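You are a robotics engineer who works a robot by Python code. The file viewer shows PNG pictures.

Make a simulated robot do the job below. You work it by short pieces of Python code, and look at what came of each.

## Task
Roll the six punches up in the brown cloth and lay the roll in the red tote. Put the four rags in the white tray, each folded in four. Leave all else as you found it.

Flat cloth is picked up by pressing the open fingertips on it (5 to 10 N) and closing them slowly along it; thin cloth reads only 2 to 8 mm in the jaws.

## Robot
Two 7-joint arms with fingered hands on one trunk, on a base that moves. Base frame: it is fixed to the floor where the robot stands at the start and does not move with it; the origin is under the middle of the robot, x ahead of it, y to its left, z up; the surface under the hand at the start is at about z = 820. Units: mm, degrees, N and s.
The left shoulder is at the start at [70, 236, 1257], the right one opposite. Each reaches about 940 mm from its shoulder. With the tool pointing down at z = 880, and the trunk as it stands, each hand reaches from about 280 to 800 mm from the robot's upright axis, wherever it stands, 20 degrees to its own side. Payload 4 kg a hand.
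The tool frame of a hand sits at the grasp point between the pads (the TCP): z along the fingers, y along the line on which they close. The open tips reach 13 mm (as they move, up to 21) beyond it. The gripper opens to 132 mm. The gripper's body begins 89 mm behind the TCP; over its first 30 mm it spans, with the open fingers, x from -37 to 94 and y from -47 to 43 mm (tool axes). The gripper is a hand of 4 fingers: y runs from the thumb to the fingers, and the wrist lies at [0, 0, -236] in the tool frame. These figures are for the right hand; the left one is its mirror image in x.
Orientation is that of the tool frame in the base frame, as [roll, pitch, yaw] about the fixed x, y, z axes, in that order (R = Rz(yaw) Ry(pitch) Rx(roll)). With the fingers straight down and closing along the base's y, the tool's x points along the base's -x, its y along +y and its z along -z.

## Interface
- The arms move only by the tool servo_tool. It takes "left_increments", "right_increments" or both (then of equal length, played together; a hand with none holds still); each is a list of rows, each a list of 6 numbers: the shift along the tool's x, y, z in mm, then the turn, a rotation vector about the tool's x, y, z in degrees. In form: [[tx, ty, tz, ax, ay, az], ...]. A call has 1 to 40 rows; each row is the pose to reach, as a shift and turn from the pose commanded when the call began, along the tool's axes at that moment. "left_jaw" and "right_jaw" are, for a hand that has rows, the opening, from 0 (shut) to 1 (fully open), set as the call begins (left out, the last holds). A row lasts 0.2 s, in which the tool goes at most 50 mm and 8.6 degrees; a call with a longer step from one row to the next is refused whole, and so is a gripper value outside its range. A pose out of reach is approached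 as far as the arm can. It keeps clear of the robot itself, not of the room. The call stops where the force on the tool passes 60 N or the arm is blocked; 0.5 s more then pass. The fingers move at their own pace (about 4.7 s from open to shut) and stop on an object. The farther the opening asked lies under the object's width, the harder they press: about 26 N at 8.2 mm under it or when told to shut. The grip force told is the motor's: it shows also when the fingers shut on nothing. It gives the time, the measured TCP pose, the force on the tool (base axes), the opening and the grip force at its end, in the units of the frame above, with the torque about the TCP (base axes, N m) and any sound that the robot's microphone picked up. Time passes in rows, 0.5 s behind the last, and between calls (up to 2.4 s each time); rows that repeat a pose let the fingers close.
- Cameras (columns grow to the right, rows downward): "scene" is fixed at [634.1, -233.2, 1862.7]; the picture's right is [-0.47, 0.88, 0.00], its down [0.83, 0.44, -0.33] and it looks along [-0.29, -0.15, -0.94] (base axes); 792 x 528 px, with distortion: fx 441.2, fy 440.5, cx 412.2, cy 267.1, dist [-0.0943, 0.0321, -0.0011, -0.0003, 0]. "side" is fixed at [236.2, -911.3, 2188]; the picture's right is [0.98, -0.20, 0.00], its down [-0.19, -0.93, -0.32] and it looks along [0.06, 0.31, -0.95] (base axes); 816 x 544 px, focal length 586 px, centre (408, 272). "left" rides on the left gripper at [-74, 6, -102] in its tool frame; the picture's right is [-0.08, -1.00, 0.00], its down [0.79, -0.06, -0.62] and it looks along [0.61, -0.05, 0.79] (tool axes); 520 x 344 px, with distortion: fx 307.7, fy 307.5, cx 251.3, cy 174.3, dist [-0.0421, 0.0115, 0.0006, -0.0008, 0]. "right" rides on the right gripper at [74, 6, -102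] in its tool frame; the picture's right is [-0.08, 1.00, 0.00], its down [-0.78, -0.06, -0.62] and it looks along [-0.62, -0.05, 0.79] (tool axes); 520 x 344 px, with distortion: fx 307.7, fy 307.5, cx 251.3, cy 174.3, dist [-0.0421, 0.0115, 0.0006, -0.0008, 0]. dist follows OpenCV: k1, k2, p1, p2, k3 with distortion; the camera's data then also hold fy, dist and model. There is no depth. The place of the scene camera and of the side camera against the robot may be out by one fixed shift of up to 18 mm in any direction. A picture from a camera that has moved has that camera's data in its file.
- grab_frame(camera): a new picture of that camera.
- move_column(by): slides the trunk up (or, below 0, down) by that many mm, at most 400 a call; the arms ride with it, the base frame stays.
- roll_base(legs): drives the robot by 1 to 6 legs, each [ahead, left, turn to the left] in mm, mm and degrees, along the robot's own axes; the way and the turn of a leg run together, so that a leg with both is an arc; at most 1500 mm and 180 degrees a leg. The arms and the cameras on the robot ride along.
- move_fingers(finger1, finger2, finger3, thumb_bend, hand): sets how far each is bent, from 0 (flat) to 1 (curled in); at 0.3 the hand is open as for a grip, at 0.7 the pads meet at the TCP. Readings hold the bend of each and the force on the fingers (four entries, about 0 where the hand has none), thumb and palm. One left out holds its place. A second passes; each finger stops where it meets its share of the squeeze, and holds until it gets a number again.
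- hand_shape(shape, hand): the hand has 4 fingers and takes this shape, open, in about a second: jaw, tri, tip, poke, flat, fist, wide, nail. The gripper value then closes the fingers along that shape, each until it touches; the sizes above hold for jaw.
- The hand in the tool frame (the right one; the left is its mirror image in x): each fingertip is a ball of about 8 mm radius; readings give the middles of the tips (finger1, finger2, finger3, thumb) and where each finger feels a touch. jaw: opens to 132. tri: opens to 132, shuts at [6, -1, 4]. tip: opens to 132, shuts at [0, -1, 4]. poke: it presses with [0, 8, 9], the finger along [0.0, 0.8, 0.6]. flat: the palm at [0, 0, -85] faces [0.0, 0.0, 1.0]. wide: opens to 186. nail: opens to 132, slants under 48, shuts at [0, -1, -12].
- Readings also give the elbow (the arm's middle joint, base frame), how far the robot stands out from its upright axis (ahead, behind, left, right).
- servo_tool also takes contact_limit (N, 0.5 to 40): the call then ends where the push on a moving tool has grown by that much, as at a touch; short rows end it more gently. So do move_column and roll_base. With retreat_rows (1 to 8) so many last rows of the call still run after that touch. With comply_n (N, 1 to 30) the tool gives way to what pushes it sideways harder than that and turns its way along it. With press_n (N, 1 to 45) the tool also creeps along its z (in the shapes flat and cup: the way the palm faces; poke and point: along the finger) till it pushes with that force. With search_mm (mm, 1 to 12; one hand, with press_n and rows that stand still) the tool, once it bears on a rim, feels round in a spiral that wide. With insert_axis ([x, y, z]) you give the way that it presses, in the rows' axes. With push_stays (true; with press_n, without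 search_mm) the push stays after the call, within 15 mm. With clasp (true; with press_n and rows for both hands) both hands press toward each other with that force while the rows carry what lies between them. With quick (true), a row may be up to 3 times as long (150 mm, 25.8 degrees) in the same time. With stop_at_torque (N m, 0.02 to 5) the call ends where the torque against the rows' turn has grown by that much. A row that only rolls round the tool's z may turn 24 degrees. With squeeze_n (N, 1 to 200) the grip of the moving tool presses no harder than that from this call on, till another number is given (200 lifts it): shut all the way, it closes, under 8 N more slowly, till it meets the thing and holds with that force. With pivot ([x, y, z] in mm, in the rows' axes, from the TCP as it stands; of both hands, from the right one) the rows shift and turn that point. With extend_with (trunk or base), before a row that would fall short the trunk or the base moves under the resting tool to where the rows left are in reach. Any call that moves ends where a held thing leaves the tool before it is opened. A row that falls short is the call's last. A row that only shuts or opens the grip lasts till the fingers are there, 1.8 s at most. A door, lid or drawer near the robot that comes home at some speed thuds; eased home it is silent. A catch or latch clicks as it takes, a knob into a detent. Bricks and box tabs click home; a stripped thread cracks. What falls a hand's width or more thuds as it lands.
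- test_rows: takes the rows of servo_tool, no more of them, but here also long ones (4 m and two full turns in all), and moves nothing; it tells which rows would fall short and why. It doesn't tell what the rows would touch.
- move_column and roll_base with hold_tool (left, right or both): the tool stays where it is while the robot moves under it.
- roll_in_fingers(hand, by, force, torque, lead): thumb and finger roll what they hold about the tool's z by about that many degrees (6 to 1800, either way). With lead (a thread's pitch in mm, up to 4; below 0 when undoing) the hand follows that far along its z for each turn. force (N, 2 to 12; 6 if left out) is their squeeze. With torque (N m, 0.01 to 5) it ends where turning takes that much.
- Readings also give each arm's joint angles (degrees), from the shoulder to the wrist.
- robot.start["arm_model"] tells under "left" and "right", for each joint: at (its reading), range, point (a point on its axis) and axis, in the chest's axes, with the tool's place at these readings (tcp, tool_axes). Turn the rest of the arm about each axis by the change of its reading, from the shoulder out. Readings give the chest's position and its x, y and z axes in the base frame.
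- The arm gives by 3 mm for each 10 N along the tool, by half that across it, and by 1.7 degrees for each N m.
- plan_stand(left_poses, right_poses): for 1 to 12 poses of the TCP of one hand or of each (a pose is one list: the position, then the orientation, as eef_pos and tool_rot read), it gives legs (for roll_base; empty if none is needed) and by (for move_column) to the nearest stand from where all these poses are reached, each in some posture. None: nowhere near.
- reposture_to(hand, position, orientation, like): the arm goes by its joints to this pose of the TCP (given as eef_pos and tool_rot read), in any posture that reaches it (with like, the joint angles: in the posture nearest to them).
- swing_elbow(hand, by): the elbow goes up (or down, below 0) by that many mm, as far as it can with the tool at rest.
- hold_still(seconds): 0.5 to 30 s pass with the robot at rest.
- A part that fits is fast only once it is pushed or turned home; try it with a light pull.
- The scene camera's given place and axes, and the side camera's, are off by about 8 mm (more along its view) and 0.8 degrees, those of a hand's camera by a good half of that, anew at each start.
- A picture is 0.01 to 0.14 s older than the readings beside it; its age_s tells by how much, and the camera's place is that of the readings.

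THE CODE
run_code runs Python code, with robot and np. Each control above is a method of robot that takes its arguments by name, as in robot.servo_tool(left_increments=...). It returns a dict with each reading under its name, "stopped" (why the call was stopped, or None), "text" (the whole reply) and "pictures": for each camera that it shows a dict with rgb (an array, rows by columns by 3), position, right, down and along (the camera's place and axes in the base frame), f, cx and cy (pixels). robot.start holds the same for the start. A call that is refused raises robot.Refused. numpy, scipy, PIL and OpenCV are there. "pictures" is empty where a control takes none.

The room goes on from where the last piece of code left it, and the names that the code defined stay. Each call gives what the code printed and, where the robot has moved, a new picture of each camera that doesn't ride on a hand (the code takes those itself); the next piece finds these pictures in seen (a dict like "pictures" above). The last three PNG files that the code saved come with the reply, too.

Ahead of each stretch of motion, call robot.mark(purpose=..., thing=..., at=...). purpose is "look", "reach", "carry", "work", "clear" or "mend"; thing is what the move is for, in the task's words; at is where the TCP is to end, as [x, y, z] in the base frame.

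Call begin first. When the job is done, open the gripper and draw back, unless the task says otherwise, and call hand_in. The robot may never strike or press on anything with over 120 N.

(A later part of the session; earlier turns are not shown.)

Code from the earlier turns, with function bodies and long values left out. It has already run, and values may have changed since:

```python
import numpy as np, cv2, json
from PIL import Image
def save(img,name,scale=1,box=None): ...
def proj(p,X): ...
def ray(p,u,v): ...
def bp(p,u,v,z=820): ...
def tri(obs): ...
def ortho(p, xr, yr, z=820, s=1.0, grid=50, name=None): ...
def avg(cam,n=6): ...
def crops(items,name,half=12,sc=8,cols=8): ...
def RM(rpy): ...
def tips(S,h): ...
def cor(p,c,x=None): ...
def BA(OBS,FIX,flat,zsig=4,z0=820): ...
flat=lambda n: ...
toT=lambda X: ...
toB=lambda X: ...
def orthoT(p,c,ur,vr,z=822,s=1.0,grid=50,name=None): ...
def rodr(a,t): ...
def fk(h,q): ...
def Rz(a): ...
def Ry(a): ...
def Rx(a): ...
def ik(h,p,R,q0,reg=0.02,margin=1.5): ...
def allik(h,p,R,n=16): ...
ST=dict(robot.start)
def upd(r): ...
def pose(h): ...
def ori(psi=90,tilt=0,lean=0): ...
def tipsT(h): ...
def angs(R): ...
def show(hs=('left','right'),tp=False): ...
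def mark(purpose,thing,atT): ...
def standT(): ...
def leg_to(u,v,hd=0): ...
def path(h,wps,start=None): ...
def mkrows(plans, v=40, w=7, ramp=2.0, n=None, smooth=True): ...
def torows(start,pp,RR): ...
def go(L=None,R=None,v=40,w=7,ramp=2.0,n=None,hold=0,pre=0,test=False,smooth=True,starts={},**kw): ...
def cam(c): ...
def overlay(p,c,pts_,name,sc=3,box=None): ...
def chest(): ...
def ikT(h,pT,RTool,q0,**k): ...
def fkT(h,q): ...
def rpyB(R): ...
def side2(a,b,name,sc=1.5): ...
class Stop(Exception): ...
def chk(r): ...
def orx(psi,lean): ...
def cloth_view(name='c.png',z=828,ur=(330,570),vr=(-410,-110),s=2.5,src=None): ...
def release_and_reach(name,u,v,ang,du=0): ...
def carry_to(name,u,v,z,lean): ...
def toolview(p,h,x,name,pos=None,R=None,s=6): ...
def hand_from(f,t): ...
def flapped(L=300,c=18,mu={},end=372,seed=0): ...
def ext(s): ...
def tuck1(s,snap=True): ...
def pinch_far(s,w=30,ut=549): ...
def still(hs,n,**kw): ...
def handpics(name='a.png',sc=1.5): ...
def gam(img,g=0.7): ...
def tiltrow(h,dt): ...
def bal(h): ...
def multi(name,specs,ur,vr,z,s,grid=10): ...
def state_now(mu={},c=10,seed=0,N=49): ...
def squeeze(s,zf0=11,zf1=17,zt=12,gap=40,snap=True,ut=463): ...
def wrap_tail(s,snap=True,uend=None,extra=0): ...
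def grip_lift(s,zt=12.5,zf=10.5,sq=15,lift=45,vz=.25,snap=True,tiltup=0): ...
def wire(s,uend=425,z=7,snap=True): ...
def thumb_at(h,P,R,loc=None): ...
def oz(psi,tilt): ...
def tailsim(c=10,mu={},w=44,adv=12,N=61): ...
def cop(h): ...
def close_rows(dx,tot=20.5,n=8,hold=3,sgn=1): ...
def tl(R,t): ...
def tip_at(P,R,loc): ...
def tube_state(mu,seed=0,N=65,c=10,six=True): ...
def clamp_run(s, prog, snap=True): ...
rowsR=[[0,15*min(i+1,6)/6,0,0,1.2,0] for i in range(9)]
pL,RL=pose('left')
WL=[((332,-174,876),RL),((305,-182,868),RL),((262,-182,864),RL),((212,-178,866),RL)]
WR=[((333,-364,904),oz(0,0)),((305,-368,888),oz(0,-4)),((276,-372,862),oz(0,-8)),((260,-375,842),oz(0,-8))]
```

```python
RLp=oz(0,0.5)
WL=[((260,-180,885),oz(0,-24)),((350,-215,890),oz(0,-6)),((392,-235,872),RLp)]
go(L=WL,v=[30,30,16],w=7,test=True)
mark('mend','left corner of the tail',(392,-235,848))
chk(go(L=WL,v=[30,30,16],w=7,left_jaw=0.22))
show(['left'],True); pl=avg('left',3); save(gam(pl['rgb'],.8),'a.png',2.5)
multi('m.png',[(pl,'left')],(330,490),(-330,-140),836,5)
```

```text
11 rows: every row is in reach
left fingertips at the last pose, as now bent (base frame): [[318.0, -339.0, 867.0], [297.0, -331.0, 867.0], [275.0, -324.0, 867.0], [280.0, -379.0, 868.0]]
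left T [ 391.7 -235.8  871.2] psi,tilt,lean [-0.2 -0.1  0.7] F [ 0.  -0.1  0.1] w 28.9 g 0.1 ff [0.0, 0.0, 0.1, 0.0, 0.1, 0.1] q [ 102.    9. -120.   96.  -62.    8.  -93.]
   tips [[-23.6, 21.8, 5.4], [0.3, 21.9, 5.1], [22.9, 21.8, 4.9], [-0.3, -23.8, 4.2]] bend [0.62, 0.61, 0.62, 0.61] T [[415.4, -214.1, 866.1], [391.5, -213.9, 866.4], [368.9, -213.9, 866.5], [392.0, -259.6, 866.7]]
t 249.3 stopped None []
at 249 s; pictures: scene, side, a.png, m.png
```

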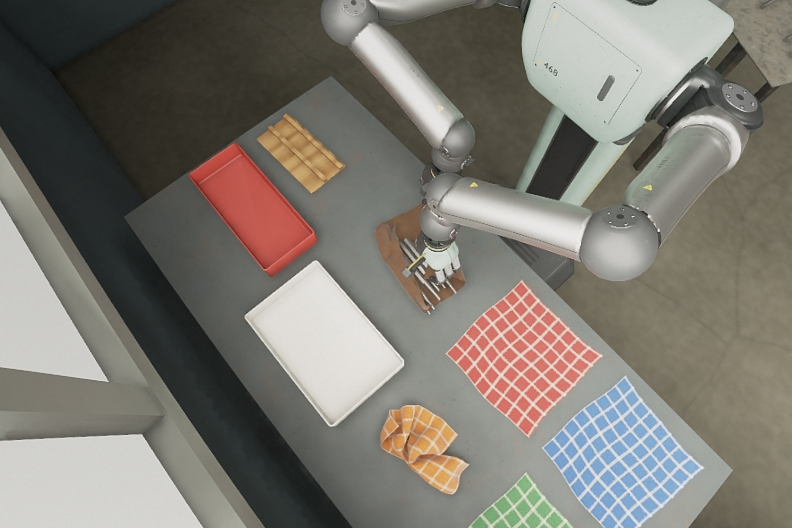

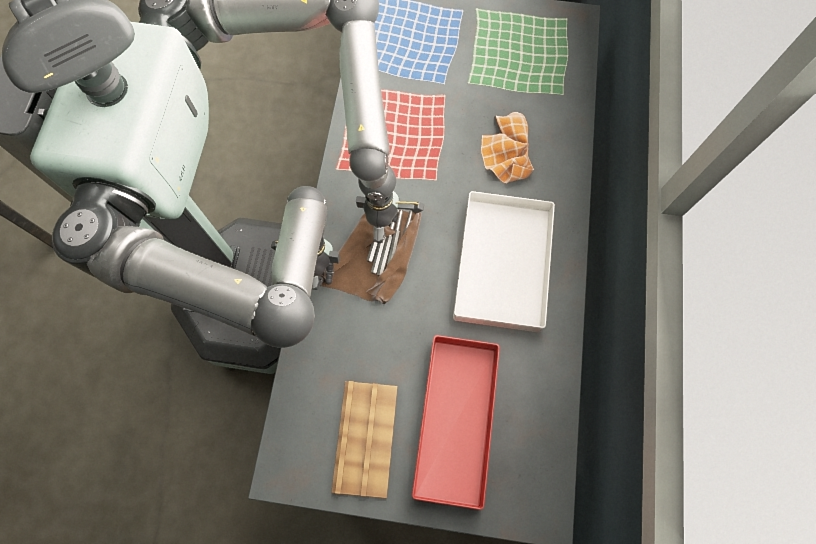

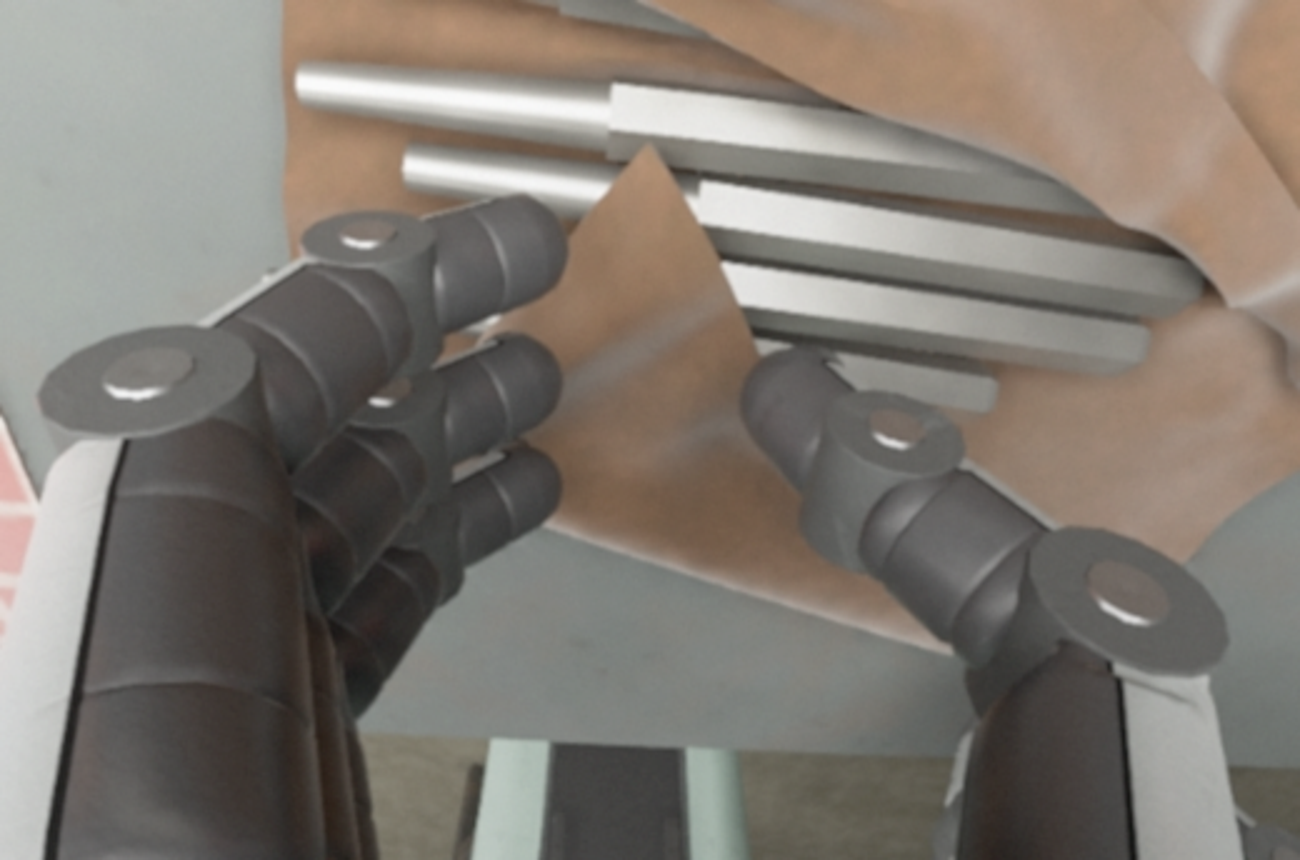

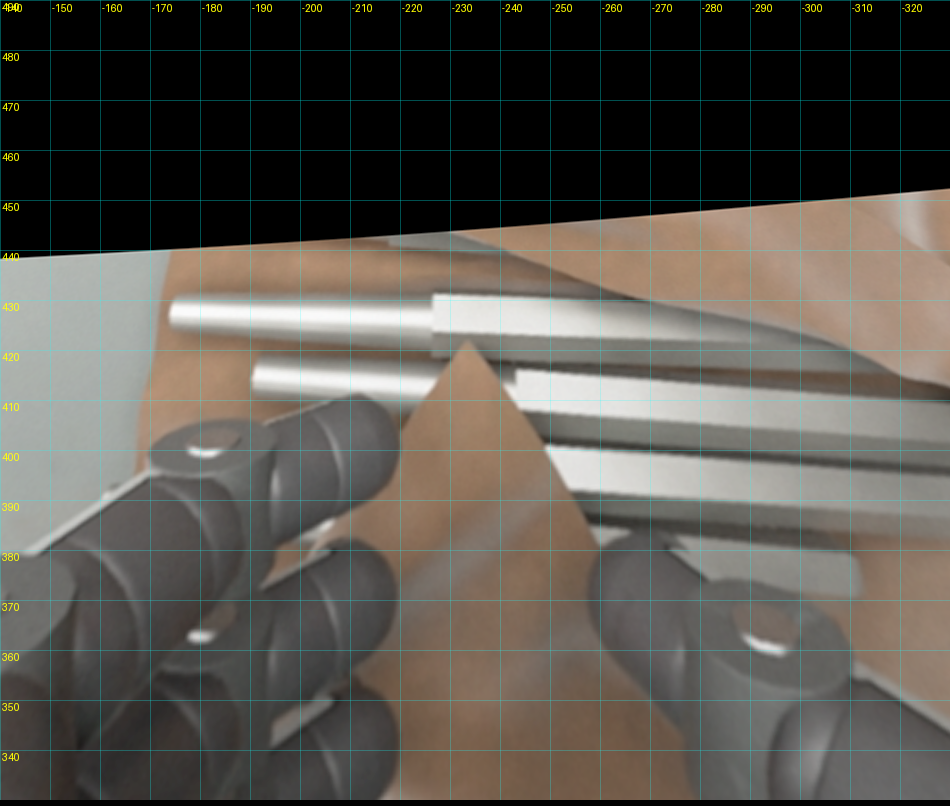

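```python
RLp=oz(-4,0.3)
chk(go(L=[((382.5,-233.5,856),RLp),((382.5,-233.5,847),RLp)],v=[9,5],w=4,ramp=1,contact_limit=5))
chk(still(['left'],3,press_n=4)); show(['left'],True); print(cop('left'))
chk(still(['left'],8,press_n=4,left_jaw=0,squeeze_n=9)); show(['left'],True)
t=np.array(ST['left_fingertips']); print(np.linalg.norm(t[1]-t[3]).round(1))
pl=avg('left',3); save(gam(pl['rgb'],.8),'a.png',2.5)
```

```text
left T [ 382.6 -233.5  846. ] psi,tilt,lean [-3.7  0.3  0.3] F [-0.   0.1  3.5] w 29.2 g 0.1 ff [0.0, 0.0, 0.0, 0.0, 2.0, 0.0] q [  99.    9. -121.   97.  -60.    6.  -97.]
   tips [[-23.6, 21.8, 5.4], [0.3, 21.9, 5.1], [22.9, 21.8, 4.9], [-0.3, -23.8, 2.3]] bend [0.62, 0.61, 0.62, 0.61] T [[407.5, -213.2, 840.6], [383.7, -211.6, 841.0], [361.1, -210.2, 841.3], [381.4, -257.3, 843.6]]
t 252.0 stopped None []
[ -5.9 -13.5]
left T [ 382.3 -234.3  846.9] psi,tilt,lean [-3.8  0.3  0.3] F [ 0.  -1.9  4.3] w 0.0 g 9.0 ff [0.0, 0.0, 0.0, 0.1, 0.1, 0.0] q [  99.    9. -121.   97.  -60.    6.  -97.]
   tips [[-23.5, -4.8, 2.3], [0.9, 7.7, 6.2], [23.0, -4.5, 2.7], [-0.1, -10.3, 3.8]] bend [0.75, 0.7, 0.75, 0.7] T [[405.4, -240.6, 844.5], [381.8, -226.5, 840.7], [359.0, -237.2, 844.3], [381.7, -244.5, 843.0]]
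t 255.8 stopped None []
18.2
at 256 s; pictures: scene, side, a.png
```

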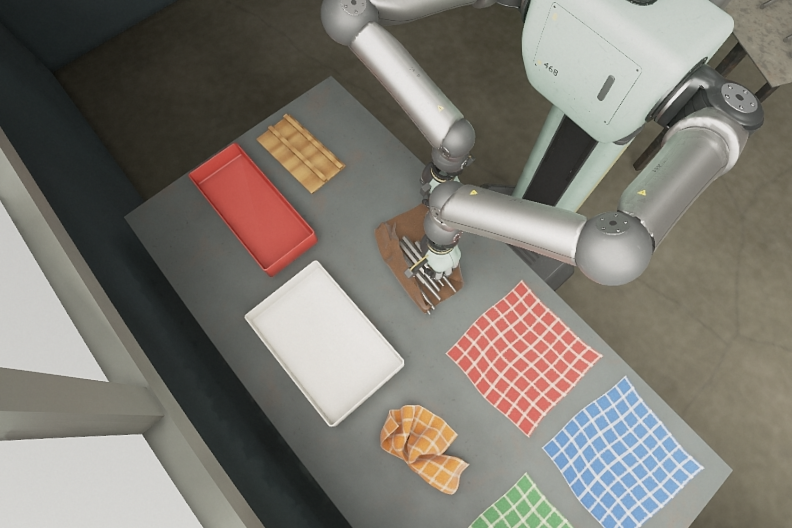

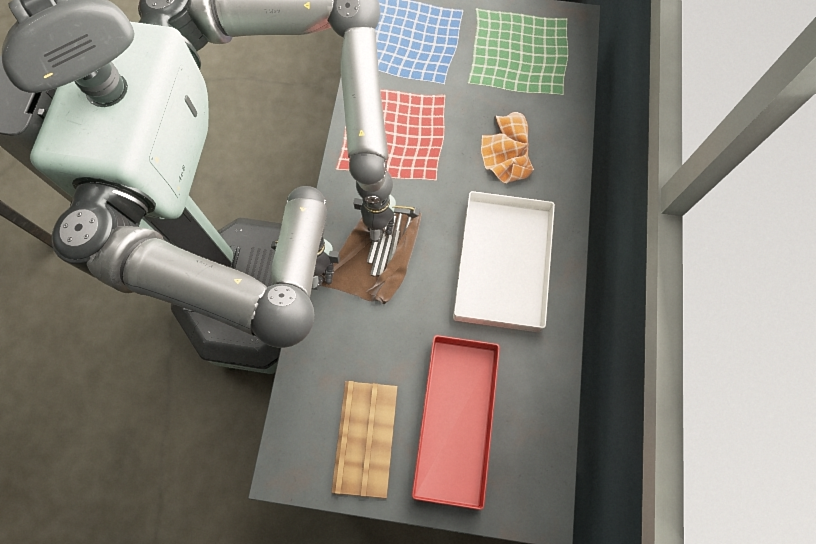

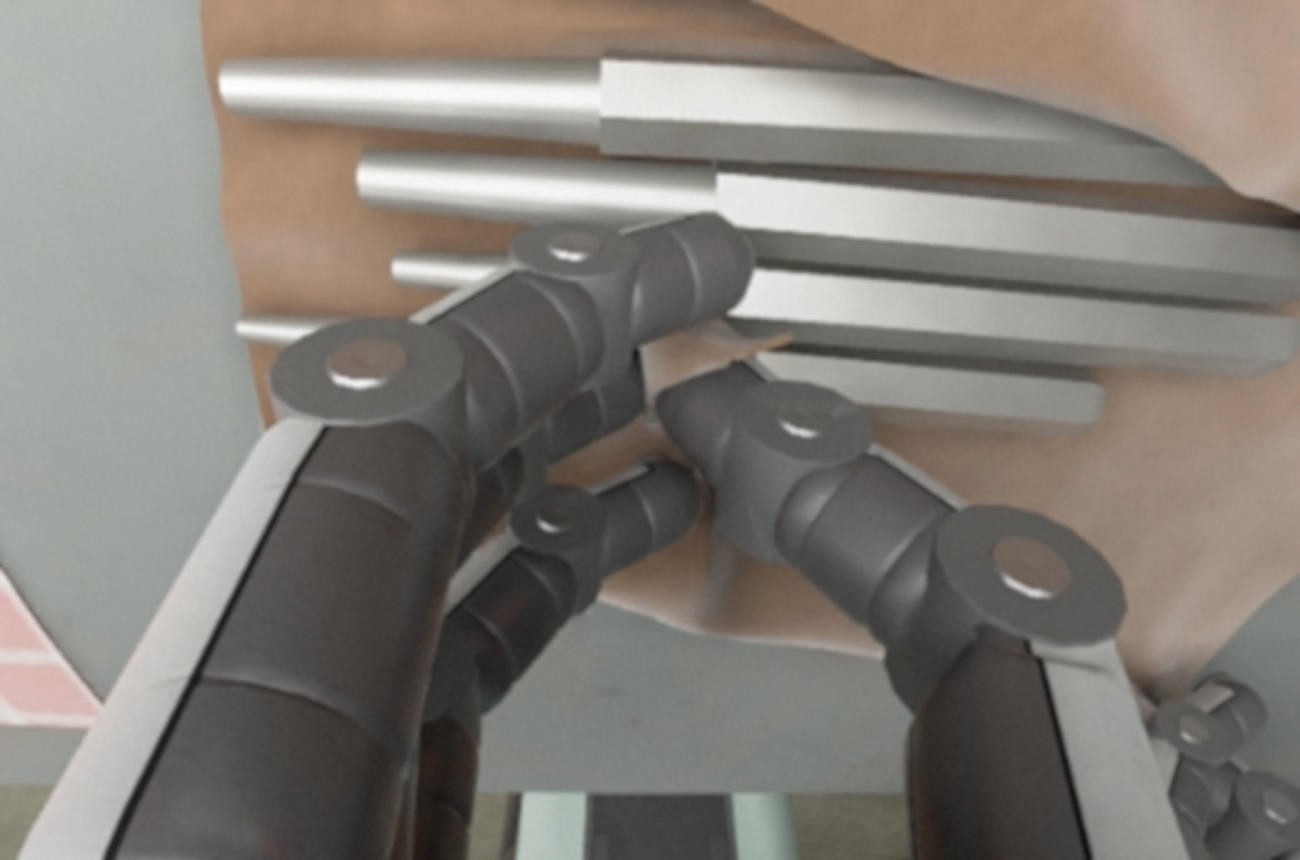

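```python
pL,RL=pose('left'); pR,RR_=pose('right')
WL=[((374,-229,872),RL),((335,-203,893),tl(RL,-8)),((292,-180,876),tl(RL,-18)),((268,-168,848),tl(RL,-22))]
WR=[(pR,RR_),(pR+[-1,-1,1],RR_),(pR+[-3,-3,2],RR_),(pR+[-6,-5,0],RR_)]
go(L=WL,R=WR,v=16,w=6,test=True)
chk(go(L=WL,R=WR,v=16,w=6,left_jaw=0,right_jaw=0,squeeze_n=12)); show()
pL,RL=pose('left'); pR,RR_=pose('right')
WL=[(pL+[-8,6,0],RL),(pL+[-32,22,6],RL),(pL+[-30,25,50],tl(oz(20,0),-12))]
WR=[(pR+[-4,-8,0],RR_),(pR+[-18,-20,6],RR_),(pR+[-10,-24,55],oz(15,0))]
chk(go(L=WL,R=WR,v=[3,10,22],w=7,ramp=1,left_jaw=0.25,right_jaw=0.25)); show()
pa,pl=handpics('a.png',1.6)
cloth_view('c.png',z=826,ur=(200,520),vr=(-440,-110),s=2.3)
```

```text
13 rows: every row is in reach
left fingertips at the last pose, as now bent (base frame): [[214.0, -261.0, 851.0], [201.0, -241.0, 840.0], [176.0, -242.0, 834.0], [193.0, -257.0, 841.0]]
right fingertips at the last pose, as now bent (base frame): [[88.0, -438.0, 841.0], [114.0, -434.0, 834.0], [130.0, -457.0, 841.0], [108.0, -449.0, 841.0]]
left T [ 268.8 -169.2  846.8] psi,tilt,lean [ -3.9 -21.9  -0.5] F [ 0.9 -8.5  0.4] w 0.0 g 11.6 ff [0.0, 0.0, 0.0, 0.1, 0.1, 0.0] q [ 100.    9. -128.  135.  -68.  -37.  -60.]
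right T [ 254.1 -378.4  842.6] psi,tilt,lean [ 0.2  0.1 -7.7] F [ 0.1  8.2 -0.2] w 0.0 g 11.8 ff [0.0, 0.1, 0.1, 0.1, 0.1, 0.0] q [  96.   19. -120.  125.  -71.   -8.  103.]
t 258.9 stopped None []
left T [ 237.7 -142.6  896.3] psi,tilt,lean [ 19.7 -12.    0.7] F [-0.1 -0.4  0.2] w 33.0 g 0.1 ff [0.0, 0.0, 0.1, 0.0, 0.0, 0.0] q [ 107.   19. -121.  143.  -68.  -20.  -42.]
right T [ 244.  -404.7  897.9] psi,tilt,lean [15.  -0.2 -0.5] F [ 0.   0.  -0.1] w 33.7 g 0.0 ff [0.0, 0.0, 0.0, 0.1, 0.1, 0.0] q [ 104.   33. -118.  136.  -68.   -6.   84.]
t 263.9 stopped None []
at 264 s; pictures: scene, side, a.png, c.png
```

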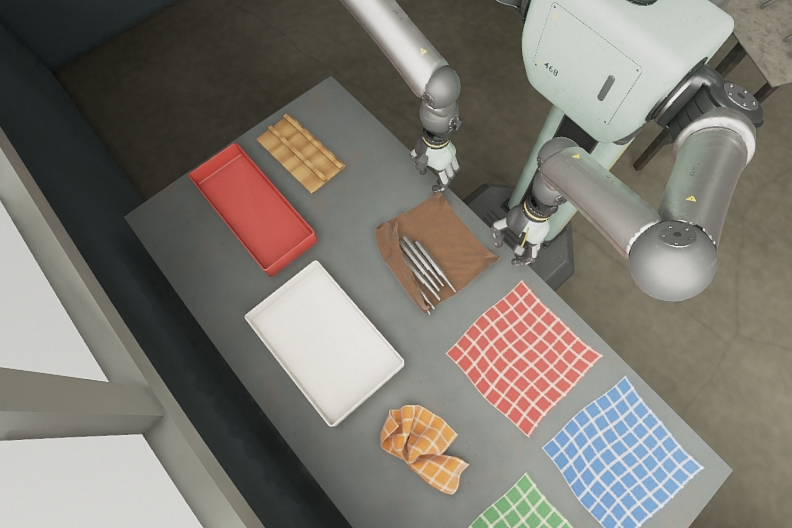

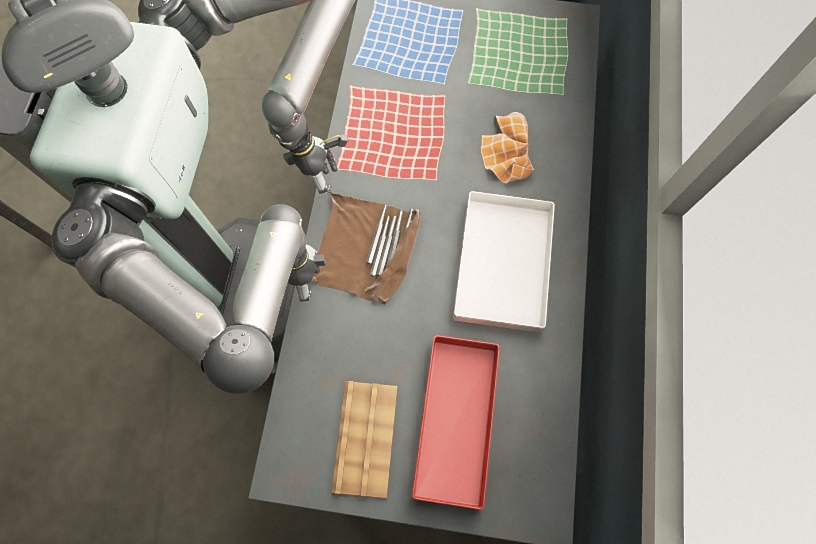

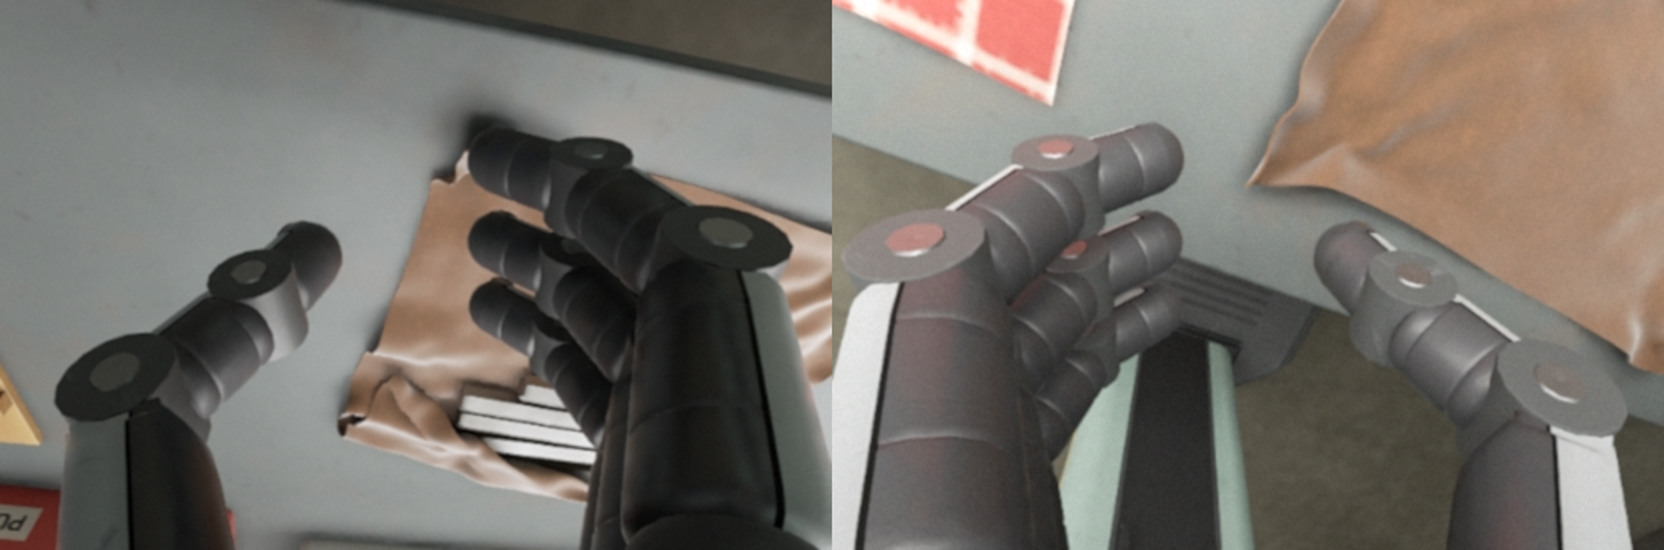

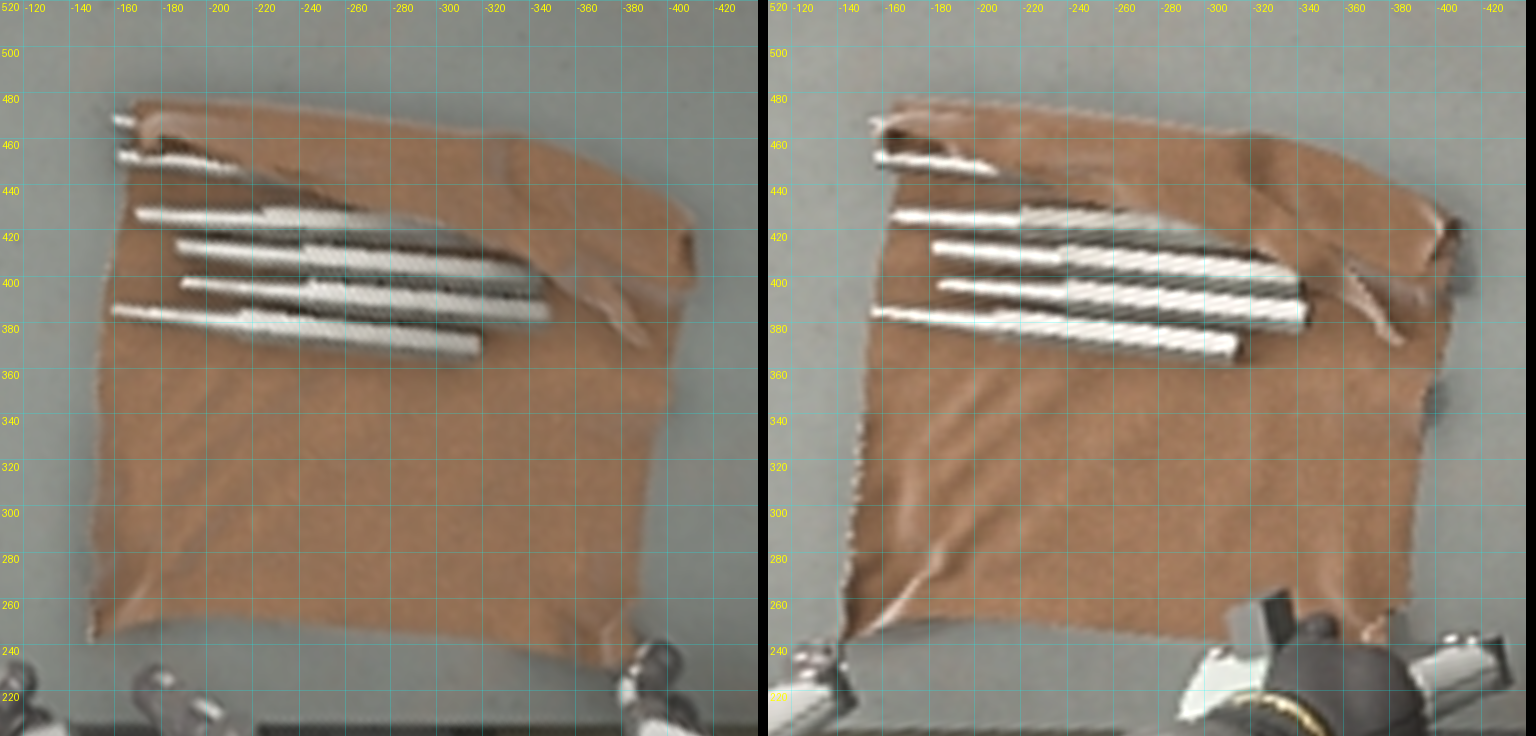

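```python
WL=[((350,-160,905),oz(55,-4)),((452,-182,882),oz(85,0))]
WR=[((320,-398,900),oz(45,0)),((395,-385,878),oz(70,0))]
go(L=WL,R=WR,v=30,w=7.5,test=True)
mark('mend','far flap of the brown cloth',(455,-180,845))
chk(go(L=WL,R=WR,v=30,w=7.5,left_jaw=0.36,right_jaw=0.36)); show()
pa=avg('right',4); pl=avg('left',4); ps=avg('scene',4); pd=avg('side',4)
side2(gam(pa['rgb'],.75),gam(pl['rgb'],.75),'a.png',1.6)
multi('m.png',[(pa,'right'),(pl,'left')],(350,500),(-440,-130),830,3.2)
```

```text
11 rows: every row is in reach
left fingertips at the last pose, as now bent (base frame): [[352.0, -292.0, 877.0], [342.0, -313.0, 876.0], [333.0, -334.0, 877.0], [388.0, -334.0, 878.0]]
right fingertips at the last pose, as now bent (base frame): [[207.0, -497.0, 872.0], [222.0, -479.0, 873.0], [237.0, -462.0, 873.0], [261.0, -512.0, 874.0]]
left T [ 452.8 -180.8  882. ] psi,tilt,lean [85.3  0.1  0. ] F [-0.1 -0.3  0.3] w 46.9 g 0.2 ff [0.0, 0.0, 0.2, 0.1, 0.0, 0.0] q [  99.   16. -116.   88.  -66.   10.  -23.]
right T [ 394.4 -384.7  878.1] psi,tilt,lean [70.1  0.1  0. ] F [-0.1  0.2 -0.1] w 47.6 g 0.0 ff [0.1, 0.1, 0.0, 0.0, 0.0, 0.0] q [ 104.   24. -122.  105.  -62.    6.    8.]
t 266.7 stopped None []
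at 267 s; pictures: scene, side, a.png, m.png
```

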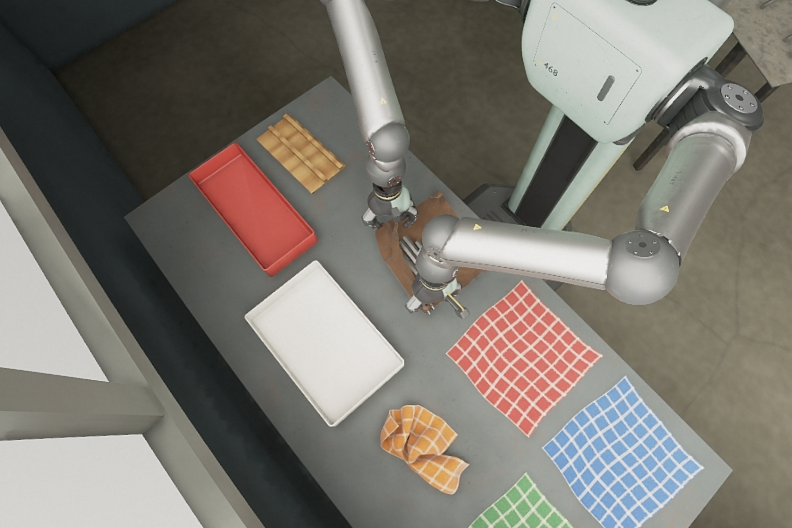

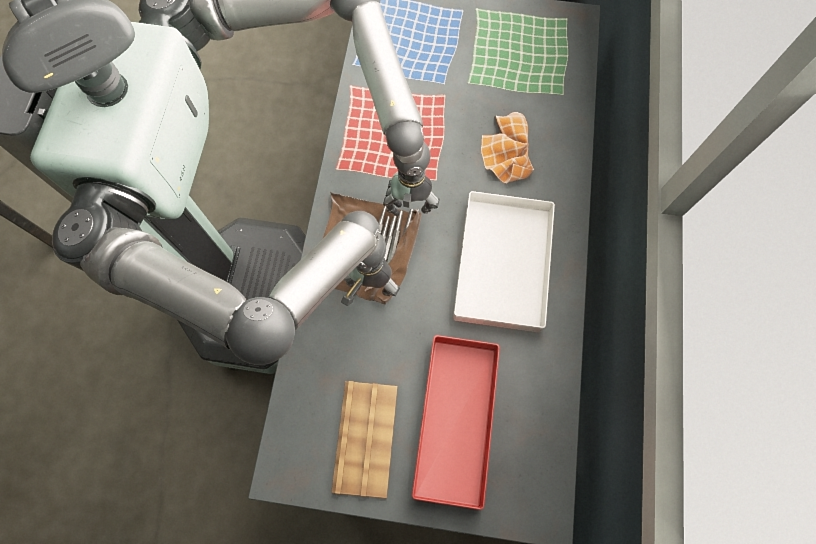

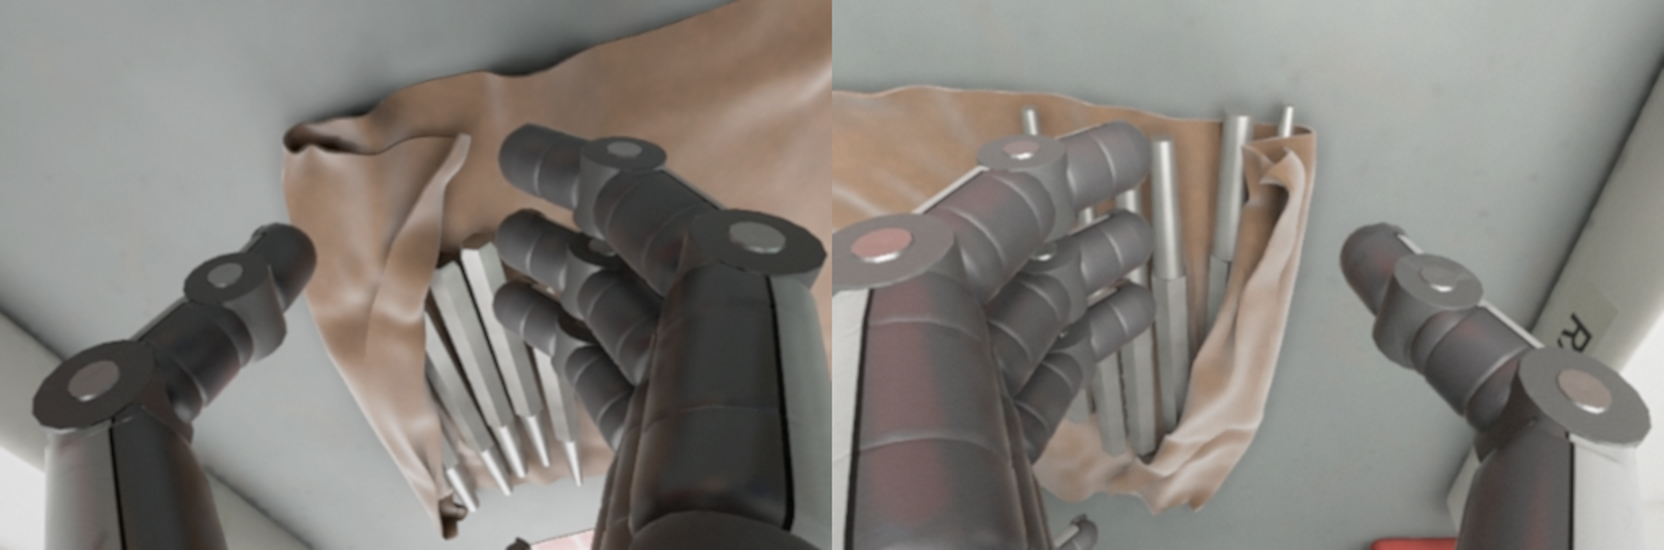

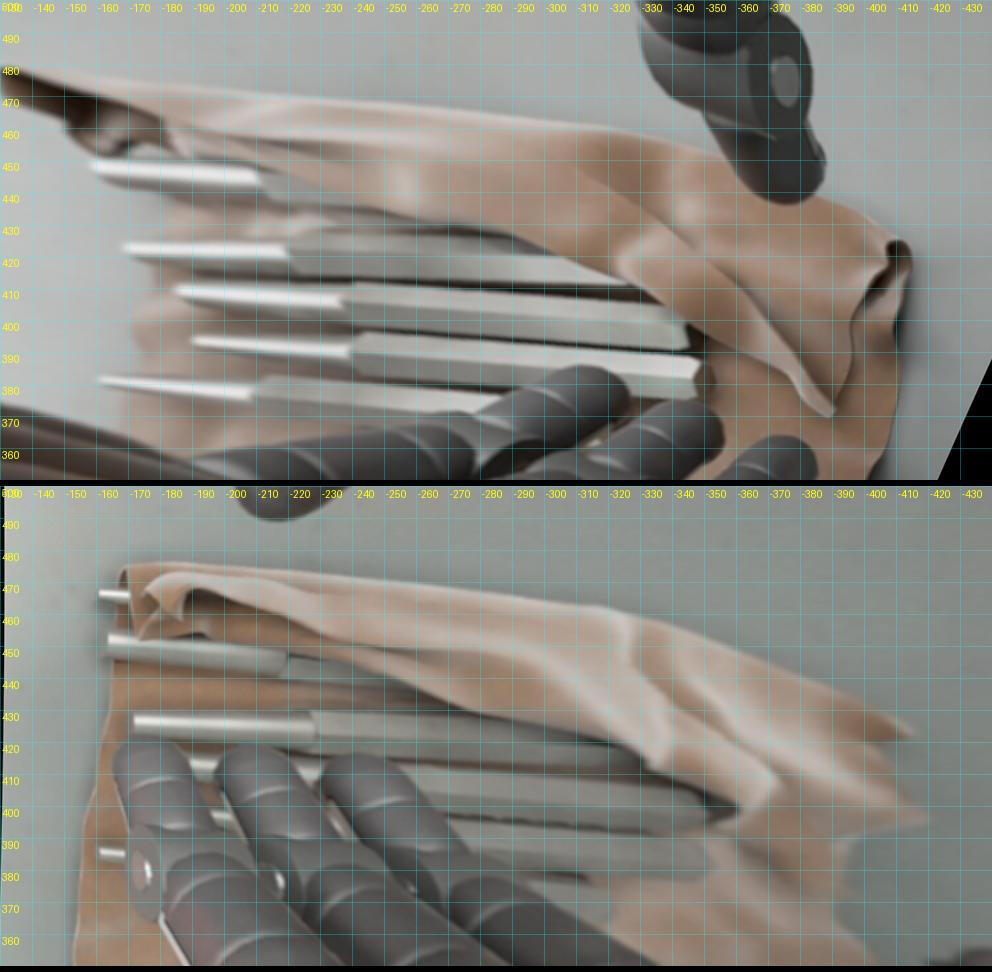

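```python
pl=avg('left',10); pa=avg('right',8)
a=np.array(Image.fromarray(gam(pl['rgb'],.7)).crop((235,55,325,175)).resize((810,1080),Image.BICUBIC)); b=np.array(Image.fromarray(gam(pa['rgb'],.7)).crop((165,40,315,240)).resize((810,1080),Image.BICUBIC))
Image.fromarray(np.hstack([a,b])).save('a.png')
ims=[orthoT(p,c,(420,500),(-260,-140),z=830,s=6,grid=10) for p,c in ((ps,'scene'),(pd,'side'))]
im=Image.new('RGB',(ims[0].width*2+10,ims[0].height)); im.paste(ims[0],(0,0)); im.paste(ims[1],(ims[0].width+10,0)); im.save('m.png')
```

```text
at 267 s; pictures: a.png, m.png
```

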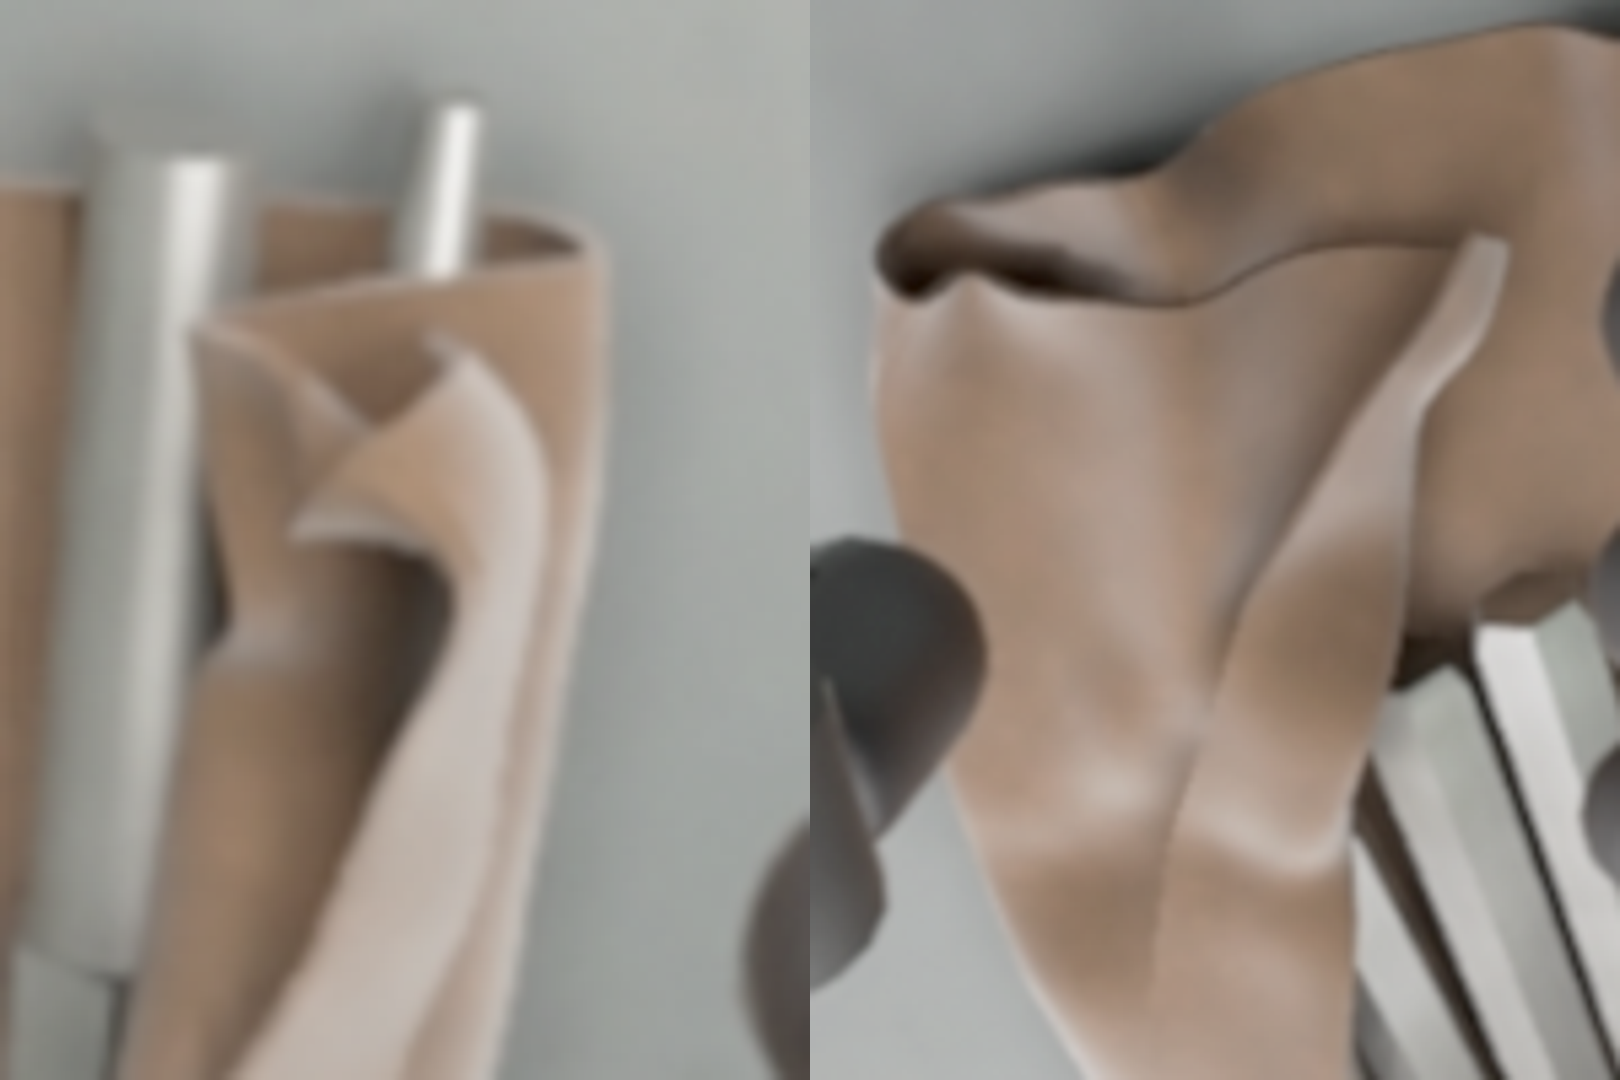

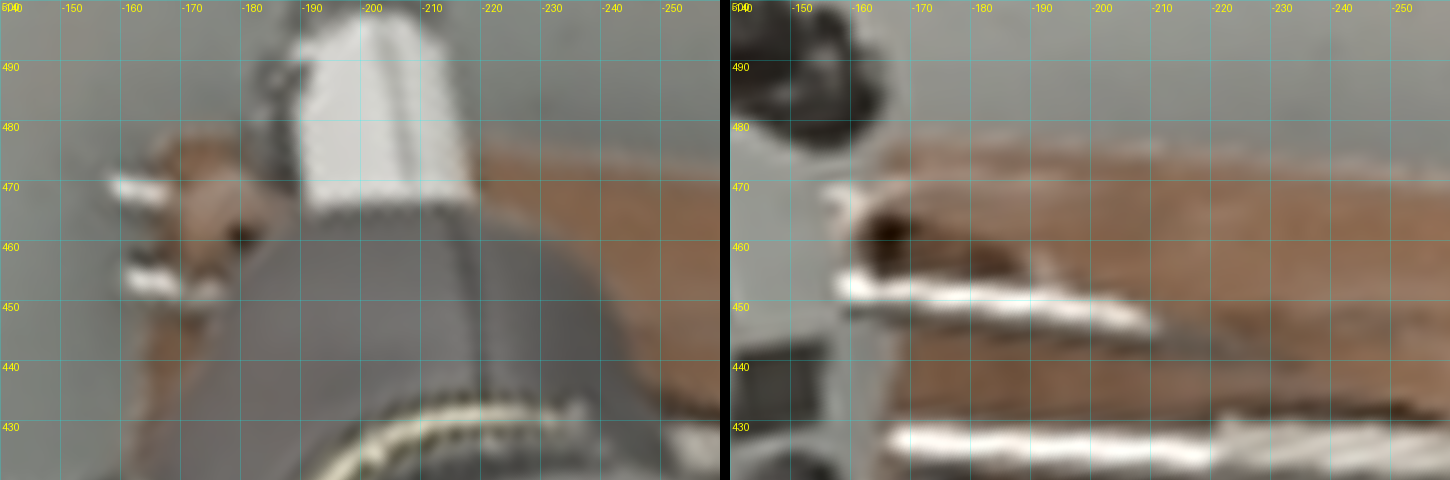

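```python
RLp=oz(85,0); RRq=oz(100,9); locT=[0,-32.5,4]
WL=[((464,-177,862),RLp),((464.5,-177,845),RLp)]
WR=[(tip_at((386,-382,856),RRq,locT),oz(96,8)),(tip_at((385,-383,833.5),RRq,locT),RRq)]
chk(go(L=WL,R=WR,v=[10,7],w=7,ramp=1,left_jaw=0.27,contact_limit=6))
chk(go(L=[((464.5,-177,845),RLp)],n=1,hold=7,left_jaw=0,squeeze_n=9))
show(tp=True); t=np.array(ST['left_fingertips']); print(np.linalg.norm(t[1]-t[3]).round(1))
pa,pl=handpics('a.png',1.6)
```

```text
left T [ 463.7 -176.7  844.6] psi,tilt,lean [84.8 -0.2  0.3] F [ 0.2 -0.2  0. ] w 0.0 g 0.0 ff [0.0, 0.1, 0.0, 0.1, 0.0, 0.0] q [  96.   14. -119.   83.  -64.    8.  -26.]
   tips [[-22.5, 1.4, 5.3], [-0.5, 14.4, 5.4], [22.5, 12.3, 5.0], [0.3, -11.0, 4.9]] bend [0.72, 0.66, 0.68, 0.7] T [[464.3, -154.1, 839.4], [449.4, -174.9, 839.2], [449.4, -198.0, 839.4], [474.6, -178.0, 839.7]]
right T [ 353.9 -387.9  842.6] psi,tilt,lean [99.9  8.7 -1.3] F [-0.2  0.2  0.1] w 47.6 g 0.1 ff [0.0, 0.1, 0.1, 0.0, 0.0, 0.1] q [ 102.   21. -127.  103.  -59.   12.  -21.]
   tips [[23.3, 32.3, 4.5], [-0.3, 32.3, 5.3], [-22.9, 32.4, 5.2], [-0.4, -33.2, 3.6]] bend [0.56, 0.56, 0.56, 0.56] T [[325.8, -416.5, 843.0], [321.6, -393.2, 842.3], [317.7, -371.0, 842.5], [385.7, -382.0, 834.0]]
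t 271.8 stopped None []
25.4
at 272 s; pictures: scene, side, a.png
```

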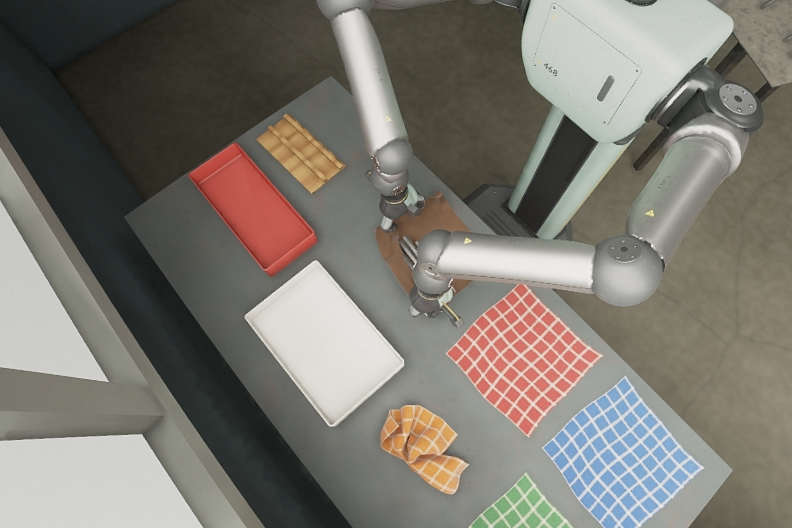

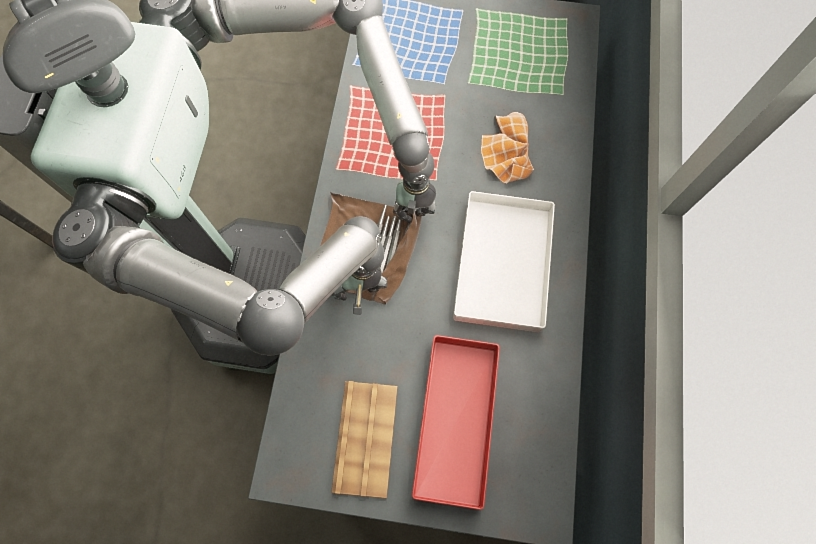

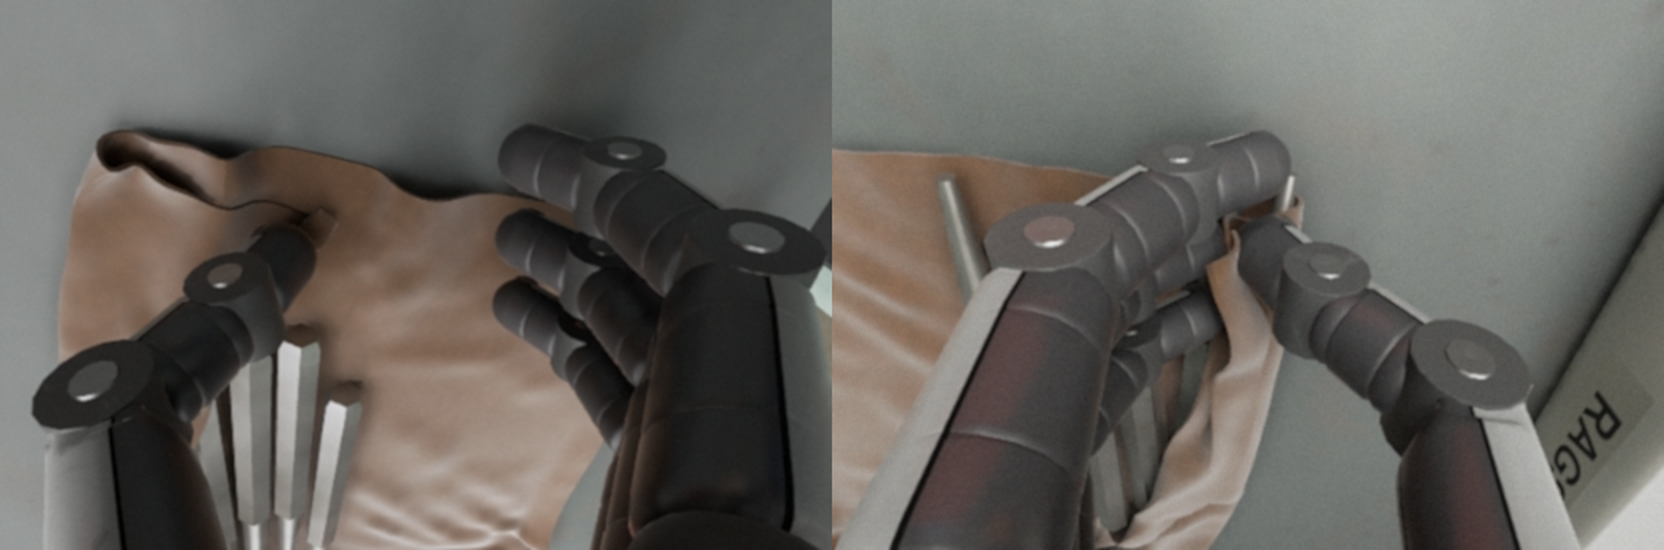

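```python
pL,RL=pose('left')
chk(go(L=[(pL+[0,0,2.2],RL)],n=1,hold=4,left_jaw=0,squeeze_n=11))
show(['left'],True); t=np.array(ST['left_fingertips']); print(np.linalg.norm(t[1]-t[3]).round(1))
pl=cam('left'); save(gam(pl['rgb'],.7),'a.png',5,(170,60,370,260))
```

```text
left T [ 463.8 -176.6  846.8] psi,tilt,lean [84.8 -0.1  0.3] F [-0.1 -0.3  0. ] w 0.0 g 11.3 ff [0.1, 0.0, 0.0, 0.1, 0.0, 0.0] q [  96.   14. -118.   83.  -64.    8.  -26.]
   tips [[-23.4, -5.6, 2.5], [-0.6, 15.1, 6.5], [23.1, 5.5, 2.8], [0.1, -3.0, 1.3]] bend [0.75, 0.66, 0.72, 0.7] T [[471.6, -153.8, 844.4], [448.9, -174.6, 840.3], [456.3, -199.1, 843.9], [466.8, -177.0, 845.5]]
t 273.4 stopped None []
18.8
at 273 s; pictures: scene, side, a.png
```

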